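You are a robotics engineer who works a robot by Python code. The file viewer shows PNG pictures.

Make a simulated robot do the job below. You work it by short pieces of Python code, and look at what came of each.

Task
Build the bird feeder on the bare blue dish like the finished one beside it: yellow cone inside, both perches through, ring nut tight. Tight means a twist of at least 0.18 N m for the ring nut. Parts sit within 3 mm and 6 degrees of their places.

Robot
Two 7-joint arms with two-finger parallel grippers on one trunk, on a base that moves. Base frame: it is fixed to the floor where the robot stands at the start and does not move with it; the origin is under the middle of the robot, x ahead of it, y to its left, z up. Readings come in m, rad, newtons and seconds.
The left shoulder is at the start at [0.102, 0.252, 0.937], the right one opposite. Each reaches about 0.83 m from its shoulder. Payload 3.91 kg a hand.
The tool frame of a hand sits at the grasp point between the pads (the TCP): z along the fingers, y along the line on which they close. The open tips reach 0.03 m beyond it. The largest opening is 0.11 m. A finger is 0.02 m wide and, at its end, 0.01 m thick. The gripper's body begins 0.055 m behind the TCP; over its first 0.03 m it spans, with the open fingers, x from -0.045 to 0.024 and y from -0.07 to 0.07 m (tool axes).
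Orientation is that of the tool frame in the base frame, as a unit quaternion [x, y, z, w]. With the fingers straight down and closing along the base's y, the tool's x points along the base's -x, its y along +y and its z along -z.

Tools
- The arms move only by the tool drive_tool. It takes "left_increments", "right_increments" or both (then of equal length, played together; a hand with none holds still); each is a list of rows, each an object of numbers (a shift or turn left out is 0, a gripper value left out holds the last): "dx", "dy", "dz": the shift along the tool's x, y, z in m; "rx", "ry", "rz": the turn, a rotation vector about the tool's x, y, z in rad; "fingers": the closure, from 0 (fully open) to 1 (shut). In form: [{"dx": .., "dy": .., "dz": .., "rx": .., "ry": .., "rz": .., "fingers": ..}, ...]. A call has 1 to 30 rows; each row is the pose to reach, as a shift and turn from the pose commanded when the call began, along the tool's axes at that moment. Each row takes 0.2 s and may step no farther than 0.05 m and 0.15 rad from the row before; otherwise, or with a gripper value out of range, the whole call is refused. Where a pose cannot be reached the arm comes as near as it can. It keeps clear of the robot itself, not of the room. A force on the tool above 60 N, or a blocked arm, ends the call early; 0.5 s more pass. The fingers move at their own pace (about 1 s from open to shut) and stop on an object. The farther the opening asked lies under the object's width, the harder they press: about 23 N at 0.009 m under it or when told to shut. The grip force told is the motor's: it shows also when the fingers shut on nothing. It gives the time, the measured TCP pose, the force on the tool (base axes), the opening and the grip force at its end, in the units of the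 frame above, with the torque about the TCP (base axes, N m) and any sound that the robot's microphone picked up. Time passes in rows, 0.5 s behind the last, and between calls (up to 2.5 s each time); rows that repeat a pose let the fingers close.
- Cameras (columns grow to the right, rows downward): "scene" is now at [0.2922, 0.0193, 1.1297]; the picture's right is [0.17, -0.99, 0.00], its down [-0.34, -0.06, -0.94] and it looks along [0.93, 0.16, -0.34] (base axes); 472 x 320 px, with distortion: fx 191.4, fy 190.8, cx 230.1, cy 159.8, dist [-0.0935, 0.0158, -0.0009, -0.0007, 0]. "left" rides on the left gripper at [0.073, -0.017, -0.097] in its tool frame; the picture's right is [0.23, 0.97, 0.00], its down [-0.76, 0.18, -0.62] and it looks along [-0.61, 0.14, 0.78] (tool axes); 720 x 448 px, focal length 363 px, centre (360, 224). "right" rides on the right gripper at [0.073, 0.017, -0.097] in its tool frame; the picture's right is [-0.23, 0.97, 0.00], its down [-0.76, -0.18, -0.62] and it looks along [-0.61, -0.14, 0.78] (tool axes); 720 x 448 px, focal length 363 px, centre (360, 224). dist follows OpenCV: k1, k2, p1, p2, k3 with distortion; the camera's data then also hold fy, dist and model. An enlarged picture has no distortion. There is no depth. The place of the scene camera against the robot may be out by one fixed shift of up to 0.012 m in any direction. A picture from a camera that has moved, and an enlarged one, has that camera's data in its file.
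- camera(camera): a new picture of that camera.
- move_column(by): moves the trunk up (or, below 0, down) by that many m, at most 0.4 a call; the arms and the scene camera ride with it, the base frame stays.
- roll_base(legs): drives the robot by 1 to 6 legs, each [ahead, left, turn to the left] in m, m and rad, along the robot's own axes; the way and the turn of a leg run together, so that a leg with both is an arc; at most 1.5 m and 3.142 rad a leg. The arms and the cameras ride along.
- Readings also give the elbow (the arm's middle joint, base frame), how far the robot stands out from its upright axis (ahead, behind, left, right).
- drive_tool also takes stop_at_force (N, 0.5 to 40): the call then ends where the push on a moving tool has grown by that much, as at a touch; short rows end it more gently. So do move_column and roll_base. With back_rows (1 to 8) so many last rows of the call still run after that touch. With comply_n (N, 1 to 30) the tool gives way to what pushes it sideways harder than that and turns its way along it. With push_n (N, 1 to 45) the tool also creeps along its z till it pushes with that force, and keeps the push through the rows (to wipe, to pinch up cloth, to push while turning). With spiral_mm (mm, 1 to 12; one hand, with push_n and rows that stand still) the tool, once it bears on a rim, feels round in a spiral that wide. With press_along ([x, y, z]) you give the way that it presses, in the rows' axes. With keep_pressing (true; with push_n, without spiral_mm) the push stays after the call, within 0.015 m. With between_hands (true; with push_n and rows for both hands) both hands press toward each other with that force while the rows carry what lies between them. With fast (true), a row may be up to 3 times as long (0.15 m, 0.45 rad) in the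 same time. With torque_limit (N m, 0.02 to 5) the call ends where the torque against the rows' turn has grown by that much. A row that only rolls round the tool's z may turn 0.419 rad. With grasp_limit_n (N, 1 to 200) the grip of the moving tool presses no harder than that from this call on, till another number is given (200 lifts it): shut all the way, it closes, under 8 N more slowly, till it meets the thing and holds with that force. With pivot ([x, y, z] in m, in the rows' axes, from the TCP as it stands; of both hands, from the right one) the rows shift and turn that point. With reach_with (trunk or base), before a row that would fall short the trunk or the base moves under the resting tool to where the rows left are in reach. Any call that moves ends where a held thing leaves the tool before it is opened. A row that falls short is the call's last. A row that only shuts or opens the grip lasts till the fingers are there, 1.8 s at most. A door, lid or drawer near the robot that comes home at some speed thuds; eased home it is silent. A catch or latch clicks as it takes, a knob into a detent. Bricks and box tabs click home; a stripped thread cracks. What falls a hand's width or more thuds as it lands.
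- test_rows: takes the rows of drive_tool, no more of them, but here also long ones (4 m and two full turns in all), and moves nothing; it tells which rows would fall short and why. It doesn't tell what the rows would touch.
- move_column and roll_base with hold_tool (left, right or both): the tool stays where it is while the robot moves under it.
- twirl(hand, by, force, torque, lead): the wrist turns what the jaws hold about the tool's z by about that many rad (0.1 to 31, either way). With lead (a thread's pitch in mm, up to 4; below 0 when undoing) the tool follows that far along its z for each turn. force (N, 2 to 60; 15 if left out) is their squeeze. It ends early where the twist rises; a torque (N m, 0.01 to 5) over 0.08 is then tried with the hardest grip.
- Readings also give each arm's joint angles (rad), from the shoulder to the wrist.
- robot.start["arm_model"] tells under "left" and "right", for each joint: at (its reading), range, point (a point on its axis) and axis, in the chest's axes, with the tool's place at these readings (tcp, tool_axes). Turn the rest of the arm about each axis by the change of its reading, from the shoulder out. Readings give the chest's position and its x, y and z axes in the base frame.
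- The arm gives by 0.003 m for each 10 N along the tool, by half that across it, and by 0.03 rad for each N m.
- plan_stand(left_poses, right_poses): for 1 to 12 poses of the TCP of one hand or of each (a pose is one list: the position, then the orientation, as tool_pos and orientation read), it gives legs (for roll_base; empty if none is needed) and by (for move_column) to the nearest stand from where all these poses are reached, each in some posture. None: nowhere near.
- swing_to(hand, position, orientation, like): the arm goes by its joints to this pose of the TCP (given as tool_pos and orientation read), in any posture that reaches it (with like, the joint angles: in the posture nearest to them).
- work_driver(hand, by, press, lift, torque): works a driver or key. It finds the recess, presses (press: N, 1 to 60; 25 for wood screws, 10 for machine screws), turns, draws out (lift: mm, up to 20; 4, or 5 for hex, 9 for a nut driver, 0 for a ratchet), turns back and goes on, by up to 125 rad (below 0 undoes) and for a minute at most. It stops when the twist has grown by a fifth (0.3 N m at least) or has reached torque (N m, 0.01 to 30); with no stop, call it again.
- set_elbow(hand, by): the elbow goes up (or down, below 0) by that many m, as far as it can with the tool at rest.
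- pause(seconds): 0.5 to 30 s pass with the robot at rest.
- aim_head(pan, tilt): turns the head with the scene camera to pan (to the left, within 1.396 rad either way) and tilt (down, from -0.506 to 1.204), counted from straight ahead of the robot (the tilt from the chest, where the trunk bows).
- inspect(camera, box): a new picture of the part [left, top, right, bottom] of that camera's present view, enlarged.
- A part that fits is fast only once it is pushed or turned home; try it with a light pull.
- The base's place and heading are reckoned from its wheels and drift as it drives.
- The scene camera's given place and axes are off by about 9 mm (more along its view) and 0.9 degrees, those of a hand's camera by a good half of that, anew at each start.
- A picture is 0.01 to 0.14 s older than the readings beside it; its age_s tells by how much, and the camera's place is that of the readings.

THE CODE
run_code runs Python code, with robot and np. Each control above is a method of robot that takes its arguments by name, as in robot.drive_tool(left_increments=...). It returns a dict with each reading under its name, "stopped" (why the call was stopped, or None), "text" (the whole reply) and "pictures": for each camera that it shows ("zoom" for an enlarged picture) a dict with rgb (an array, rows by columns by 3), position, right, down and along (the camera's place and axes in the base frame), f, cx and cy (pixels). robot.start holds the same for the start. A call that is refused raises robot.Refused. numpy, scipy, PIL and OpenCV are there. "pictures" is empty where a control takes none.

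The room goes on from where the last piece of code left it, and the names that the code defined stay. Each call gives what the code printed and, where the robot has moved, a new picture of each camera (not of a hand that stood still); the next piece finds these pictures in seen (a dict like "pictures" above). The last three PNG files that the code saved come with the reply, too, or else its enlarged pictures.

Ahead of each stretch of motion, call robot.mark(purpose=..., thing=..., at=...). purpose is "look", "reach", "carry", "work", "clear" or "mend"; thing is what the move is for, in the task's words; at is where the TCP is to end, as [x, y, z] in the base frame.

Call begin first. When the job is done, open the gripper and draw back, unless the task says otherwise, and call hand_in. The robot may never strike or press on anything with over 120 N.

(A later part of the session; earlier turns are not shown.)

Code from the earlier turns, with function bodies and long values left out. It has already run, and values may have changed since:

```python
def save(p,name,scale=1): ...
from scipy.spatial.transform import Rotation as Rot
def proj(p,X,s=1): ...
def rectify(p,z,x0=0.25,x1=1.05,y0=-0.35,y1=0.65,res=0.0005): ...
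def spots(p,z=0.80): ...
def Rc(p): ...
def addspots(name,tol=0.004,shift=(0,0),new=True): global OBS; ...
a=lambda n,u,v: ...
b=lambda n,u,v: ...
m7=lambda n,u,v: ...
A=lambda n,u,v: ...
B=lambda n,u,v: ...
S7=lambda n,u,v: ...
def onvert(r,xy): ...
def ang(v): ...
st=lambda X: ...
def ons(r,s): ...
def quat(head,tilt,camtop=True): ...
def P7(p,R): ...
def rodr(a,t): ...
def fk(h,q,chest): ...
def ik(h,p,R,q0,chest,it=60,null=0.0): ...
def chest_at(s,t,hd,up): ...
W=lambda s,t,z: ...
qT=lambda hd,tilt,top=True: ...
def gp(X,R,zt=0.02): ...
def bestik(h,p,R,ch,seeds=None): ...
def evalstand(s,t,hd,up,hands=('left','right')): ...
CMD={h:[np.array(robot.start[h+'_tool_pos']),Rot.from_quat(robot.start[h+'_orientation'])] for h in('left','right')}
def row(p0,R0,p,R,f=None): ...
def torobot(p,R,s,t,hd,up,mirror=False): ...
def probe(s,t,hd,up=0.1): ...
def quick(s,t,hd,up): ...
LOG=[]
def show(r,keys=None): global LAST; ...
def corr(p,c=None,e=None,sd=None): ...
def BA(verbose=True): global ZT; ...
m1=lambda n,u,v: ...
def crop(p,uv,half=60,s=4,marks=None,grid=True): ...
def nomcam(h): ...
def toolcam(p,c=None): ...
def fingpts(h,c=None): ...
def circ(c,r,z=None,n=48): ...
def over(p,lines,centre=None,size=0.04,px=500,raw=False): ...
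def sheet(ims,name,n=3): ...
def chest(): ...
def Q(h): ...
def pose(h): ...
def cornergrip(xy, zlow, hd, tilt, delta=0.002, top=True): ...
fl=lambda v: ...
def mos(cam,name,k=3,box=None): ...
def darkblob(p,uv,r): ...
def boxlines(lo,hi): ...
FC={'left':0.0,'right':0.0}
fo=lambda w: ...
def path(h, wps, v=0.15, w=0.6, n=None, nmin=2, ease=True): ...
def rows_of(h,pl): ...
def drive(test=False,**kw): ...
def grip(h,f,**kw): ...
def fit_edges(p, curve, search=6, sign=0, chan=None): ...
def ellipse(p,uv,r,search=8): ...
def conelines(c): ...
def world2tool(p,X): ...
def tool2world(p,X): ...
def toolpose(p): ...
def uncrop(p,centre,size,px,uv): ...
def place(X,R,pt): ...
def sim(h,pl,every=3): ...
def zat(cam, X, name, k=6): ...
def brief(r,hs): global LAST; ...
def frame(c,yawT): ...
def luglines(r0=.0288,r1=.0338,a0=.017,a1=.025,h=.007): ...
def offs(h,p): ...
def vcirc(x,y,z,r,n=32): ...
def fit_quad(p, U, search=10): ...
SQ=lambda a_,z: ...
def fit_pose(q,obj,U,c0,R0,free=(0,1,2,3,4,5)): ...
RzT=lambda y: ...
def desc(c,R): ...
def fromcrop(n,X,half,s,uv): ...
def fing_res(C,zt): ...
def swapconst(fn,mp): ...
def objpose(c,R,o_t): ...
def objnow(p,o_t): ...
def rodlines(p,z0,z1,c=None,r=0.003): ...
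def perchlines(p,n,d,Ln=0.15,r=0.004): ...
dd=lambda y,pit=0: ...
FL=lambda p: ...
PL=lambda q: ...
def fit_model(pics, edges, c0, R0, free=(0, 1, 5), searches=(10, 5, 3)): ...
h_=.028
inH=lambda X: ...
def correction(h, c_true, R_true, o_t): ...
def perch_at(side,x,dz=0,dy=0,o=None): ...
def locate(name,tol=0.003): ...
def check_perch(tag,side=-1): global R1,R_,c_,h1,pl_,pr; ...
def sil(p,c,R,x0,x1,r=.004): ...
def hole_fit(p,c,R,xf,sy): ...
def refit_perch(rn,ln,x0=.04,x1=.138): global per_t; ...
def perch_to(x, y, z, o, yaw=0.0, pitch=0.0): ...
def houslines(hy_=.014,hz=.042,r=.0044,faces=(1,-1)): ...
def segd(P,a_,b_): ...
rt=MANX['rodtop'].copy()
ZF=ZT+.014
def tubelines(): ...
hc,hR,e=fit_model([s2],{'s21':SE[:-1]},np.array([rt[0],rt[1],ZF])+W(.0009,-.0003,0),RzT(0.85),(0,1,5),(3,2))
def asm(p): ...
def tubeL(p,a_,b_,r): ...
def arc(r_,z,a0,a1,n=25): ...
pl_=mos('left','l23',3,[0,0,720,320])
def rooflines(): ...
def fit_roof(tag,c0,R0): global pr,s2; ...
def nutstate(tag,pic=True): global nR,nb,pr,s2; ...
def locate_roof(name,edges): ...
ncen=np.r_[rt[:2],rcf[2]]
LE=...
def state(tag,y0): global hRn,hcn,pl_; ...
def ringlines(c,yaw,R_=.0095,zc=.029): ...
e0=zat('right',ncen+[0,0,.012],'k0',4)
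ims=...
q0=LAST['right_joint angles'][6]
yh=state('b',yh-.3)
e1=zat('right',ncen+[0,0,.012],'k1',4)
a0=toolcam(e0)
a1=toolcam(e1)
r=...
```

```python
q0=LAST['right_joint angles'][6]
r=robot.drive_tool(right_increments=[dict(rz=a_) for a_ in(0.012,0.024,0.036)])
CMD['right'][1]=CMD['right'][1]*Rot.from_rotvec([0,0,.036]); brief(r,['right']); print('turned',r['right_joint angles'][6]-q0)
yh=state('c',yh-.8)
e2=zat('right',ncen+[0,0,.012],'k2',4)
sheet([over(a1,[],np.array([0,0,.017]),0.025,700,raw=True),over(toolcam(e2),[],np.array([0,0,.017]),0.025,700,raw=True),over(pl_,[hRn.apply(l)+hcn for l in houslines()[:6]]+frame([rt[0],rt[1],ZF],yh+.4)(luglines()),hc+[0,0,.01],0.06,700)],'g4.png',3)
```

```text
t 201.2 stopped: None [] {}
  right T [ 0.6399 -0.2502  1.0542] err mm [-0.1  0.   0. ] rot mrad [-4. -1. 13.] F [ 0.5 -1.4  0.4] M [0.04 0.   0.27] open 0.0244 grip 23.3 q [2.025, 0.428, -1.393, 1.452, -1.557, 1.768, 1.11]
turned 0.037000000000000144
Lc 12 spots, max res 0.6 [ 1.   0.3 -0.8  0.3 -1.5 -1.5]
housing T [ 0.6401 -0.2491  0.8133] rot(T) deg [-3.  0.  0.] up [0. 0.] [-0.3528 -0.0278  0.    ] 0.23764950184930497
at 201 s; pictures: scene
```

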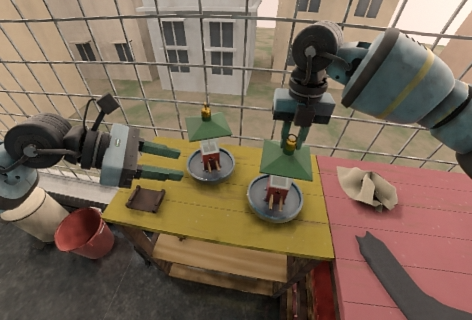

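View /workdir/runs/start0/g4.png

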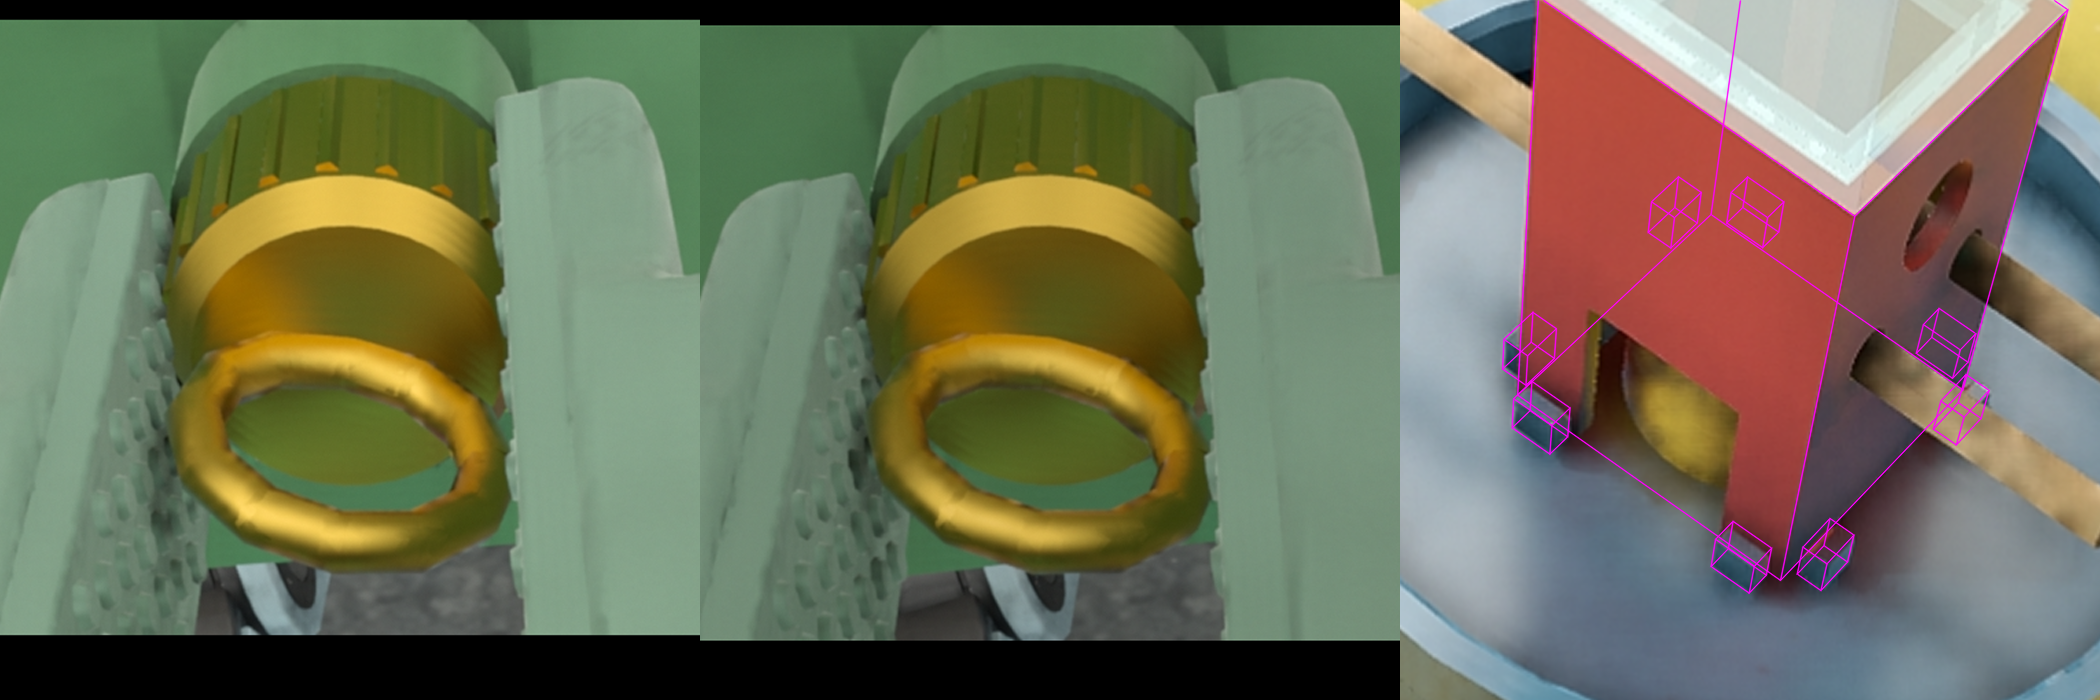

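```python
print('unloaded Mz mean',np.mean([l['right_wrist_torque'][2] for l in LOG[:-9]]).round(3),np.std([l['right_wrist_torque'][2] for l in LOG[:-9]]).round(3))
r=robot.pause(seconds=0.6); brief(r,['right'])
def finish():
    p0,R0=CMD['right']
    wr=[(p0+[0,0,.05],R0,None,0.09),(p0+W(-.03,-.06,.075),R0),(W(.53,-.44,1.13),R0)]
    FC['right']=fo(.06); plr=path('right',wr,v=0.15)
    if 'every row' in drive(test=True,right=plr):
        robot.mark(purpose='clear',thing='ring nut',at=fl(wr[-1][0]))
        grip('right',fo(.06)); return drive(right=plr)
if r['right_wrist_torque'][2]>=0.225: r=finish()
```

```text
unloaded Mz mean -0.005 0.018
t 201.8 stopped: None [] {'left_mean force': [-0.01, 0.02, -0.25], 'right_mean force': [0.41, 0.05, 0.06]}
  right T [ 0.6399 -0.2502  1.0542] err mm [-0.1  0.   0. ] rot mrad [-2.  0.  9.] F [-0.7 -0.7 -0.6] M [-0.03  0.01  0.21] open 0.0244 grip 23.4 q [2.025, 0.428, -1.393, 1.452, -1.557, 1.768, 1.114]
at 202 s; pictures: scene
```

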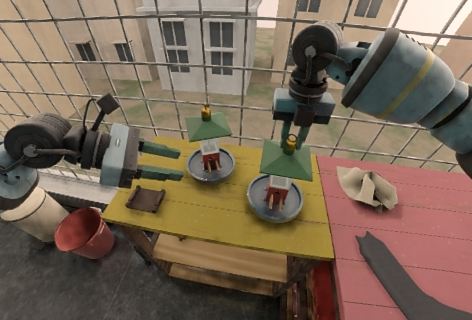

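```python
for i in range(3):
    q0=LAST['right_joint angles'][6]; y0=yh
    r=robot.drive_tool(right_increments=[dict(rz=a_) for a_ in(0.01,0.02,0.03)])
    CMD['right'][1]=CMD['right'][1]*Rot.from_rotvec([0,0,.03]); brief(r,['right']); print('turned',r['right_joint angles'][6]-q0)
    yh=state('d%d'%i,yh-.5)
    if y0-yh>0.3 or r['right_wrist_torque'][2]>=0.29: break
e3=zat('right',ncen+[0,0,.012],'k3',4)
sheet([over(toolcam(e2),[],np.array([0,0,.017]),0.025,700,raw=True),over(toolcam(e3),[],np.array([0,0,.017]),0.025,700,raw=True)],'g5.png',2)
```

```text
t 202.6 stopped: None [] {}
  right T [ 0.6399 -0.2507  1.0542] err mm [-0.1 -0.4  0. ] rot mrad [-2.  0. 16.] F [-0.7 -1.   0. ] M [0.01 0.02 0.3 ] open 0.0244 grip 23.0 q [2.025, 0.429, -1.393, 1.454, -1.559, 1.768, 1.136]
turned 0.021999999999999797
Ld0 12 spots, max res 0.6 [ 1.   0.3 -0.9  0.2 -1.6 -1.6]
housing T [ 0.6403 -0.2495  0.8133] rot(T) deg [-3.33  0.    0.  ] up [0. 0.] [-0.223  -0.4256  0.    ] 0.2373583252868643
at 203 s; pictures: scene, g5.png
```

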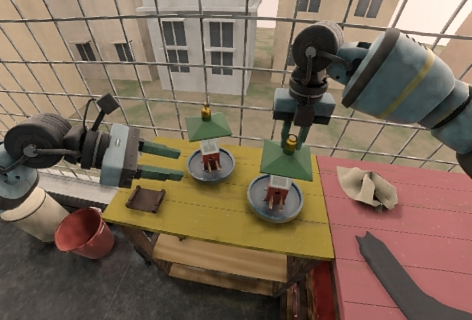

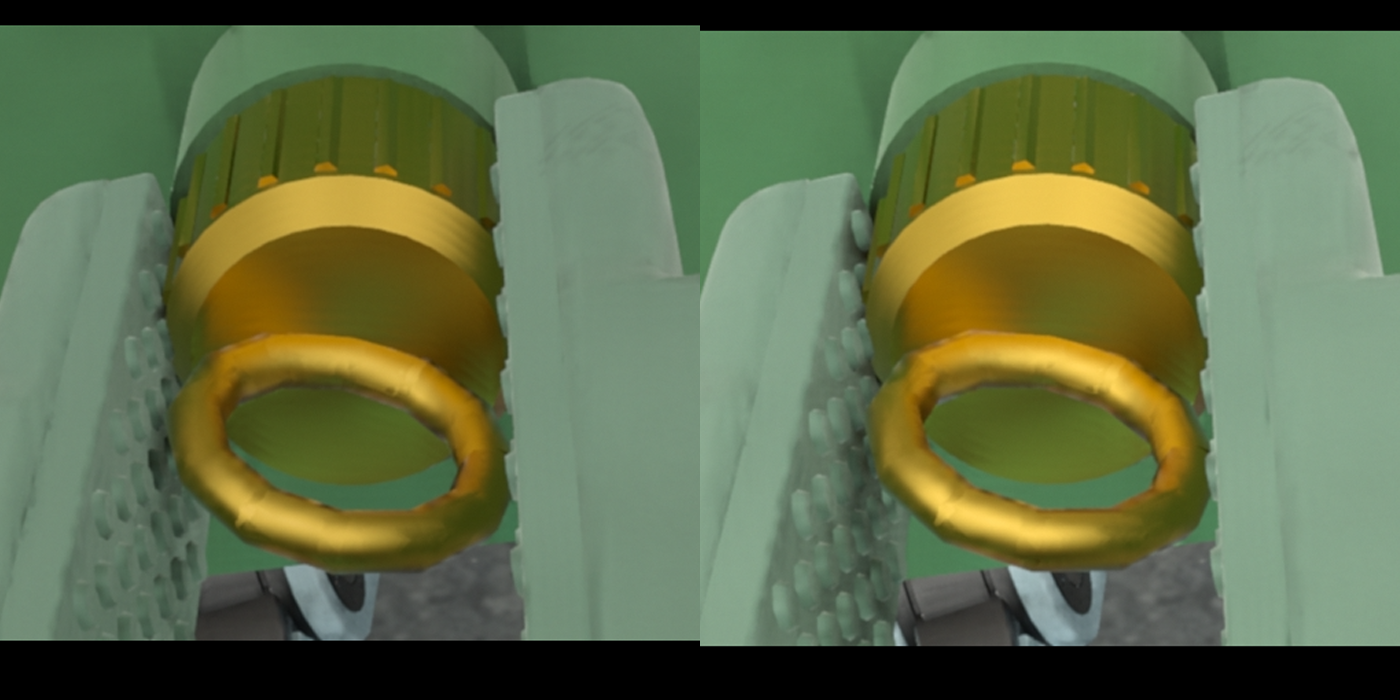

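```python
r=finish()
print(r['text'] if isinstance(r,dict) else r)
```

```text
13 rows: every row is in reach
t 203.4 stopped: None [] {'left_mean force': [0.08, -0.27, -0.02], 'right_mean force': [-0.09, 0.16, -0.11]}
  right T [ 0.6399 -0.2507  1.0542] err mm [-0.1 -0.4  0. ] rot mrad [-2.  0.  6.] F [-0.1  0.1 -0.5] M [-0.02 -0.    0.02] open 0.0594 grip 0.0 q [2.025, 0.429, -1.393, 1.452, -1.559, 1.768, 1.145]
t 206.3 stopped: None [] {}
  right T [ 0.5333 -0.4393  1.1334] err mm [3.3 0.7 3.4] rot mrad [-0. -2.  6.] F [-0.2 -0.8  0.5] M [0.   0.01 0.01] open 0.0594 grip 0.1 q [2.299, 1.049, -1.461, 1.983, -1.267, 1.85, 1.101]
time_s: 206.3
left_tool_pos: [0.4739, 0.1906, 1.0611]
left_orientation: [0.805, -0.319, 0.466, 0.182]
left_wrist_force: [-0.4, -0.8, 0.1]
left_wrist_torque: [-0.01, 0.01, 0.01]
left_opening: 0.0505
left_grip_force: 0.0
left_joint angles: [1.344, 1.056, -0.846, 2.197, -1.457, 0.846, -0.312]
left_elbow: [0.0822, 0.4203, 1.0724]
right_tool_pos: [0.659, -0.2075, 1.1334]
right_orientation: [0.982, 0.188, 0.001, -0.001]
right_wrist_force: [0.1, -0.8, 0.5]
right_wrist_torque: [0.0, 0.01, 0.01]
right_opening: 0.0594
right_grip_force: 0.1
right_joint angles: [2.299, 1.049, -1.461, 1.983, -1.267, 1.85, 1.101]
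right_elbow: [0.6049, -0.498, 1.2295]
right joints allow a turn about the tool's z of: [1.92, -4.014]
trunk travel left (down, up): [-0.428, 0.087]
robot x, y, heading: [0.143, -0.1508, 0.497]
stands out: [0.521, 0.28, 0.608, 0.595]
chest position: [0.1778, -0.1311, 1.1751]
chest axes: [[0.8044, 0.4365, -0.4029], [-0.4769, 0.879, 0.0001], [0.3542, 0.1921, 0.9152]]
head pan, tilt: [0.051, 0.798]
at 206 s; pictures: scene, right
```

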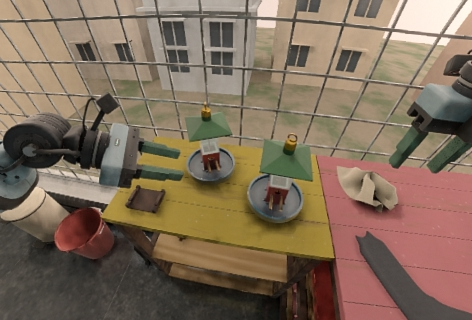

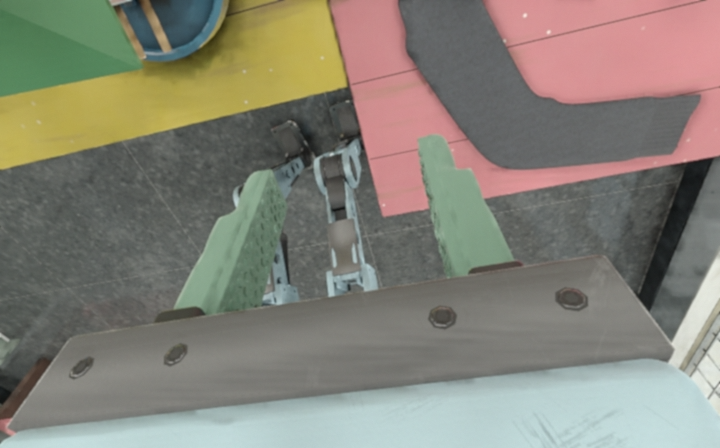

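```python
try:
    yh=state('z',yh)
    hc,hR=hcn,hRn
    sheet([over(pl_,asm(pl_),hc+[0,0,.03],0.1,700)],'fin.png',1)
except Exception as e:
    import traceback; traceback.print_exc()
save(mos('scene','sfin',4,[100,80,345,262]),'fin2.png')
```

```text
Lz 12 spots, max res 0.6 [ 1.   0.2 -0.8  0.3 -1.5 -1.5]
housing T [ 0.6403 -0.2495  0.8133] rot(T) deg [-3.33  0.    0.  ] up [0. 0.] [-0.2247 -0.4257  0.    ] 0.23804479420746152
at 206 s; pictures: fin.png, fin2.png
```

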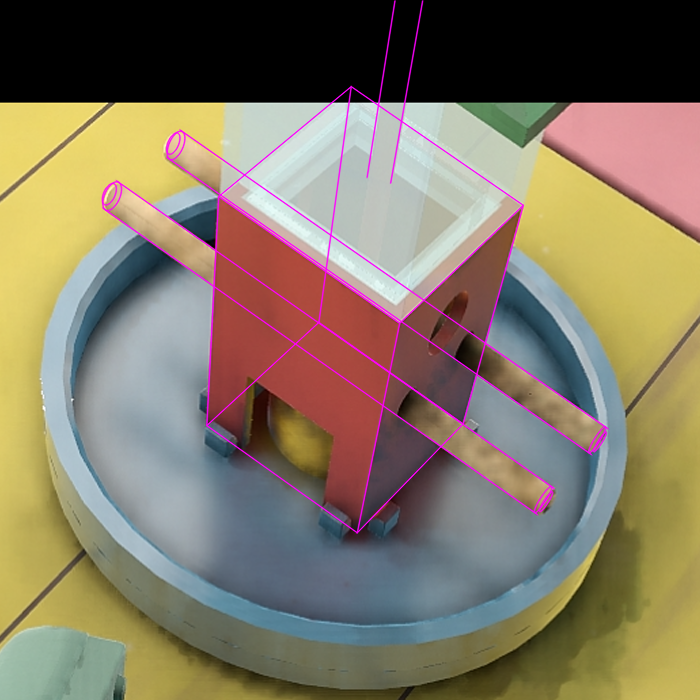

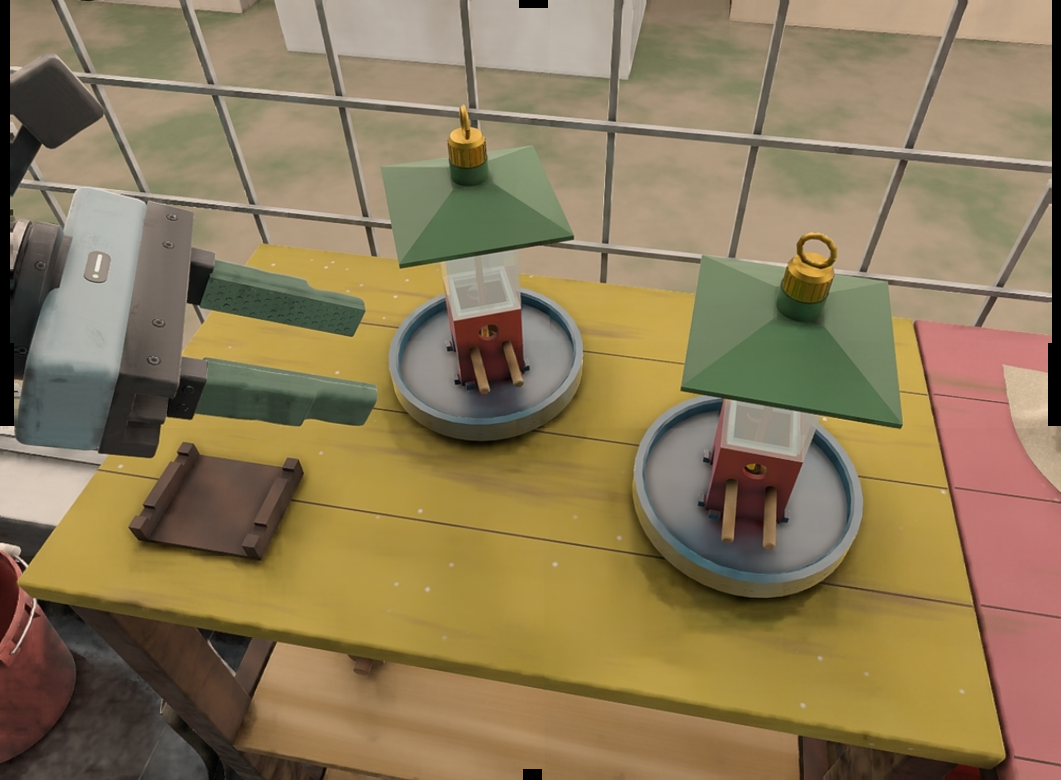

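Request:
hand_in()

```text
Handed in.
```

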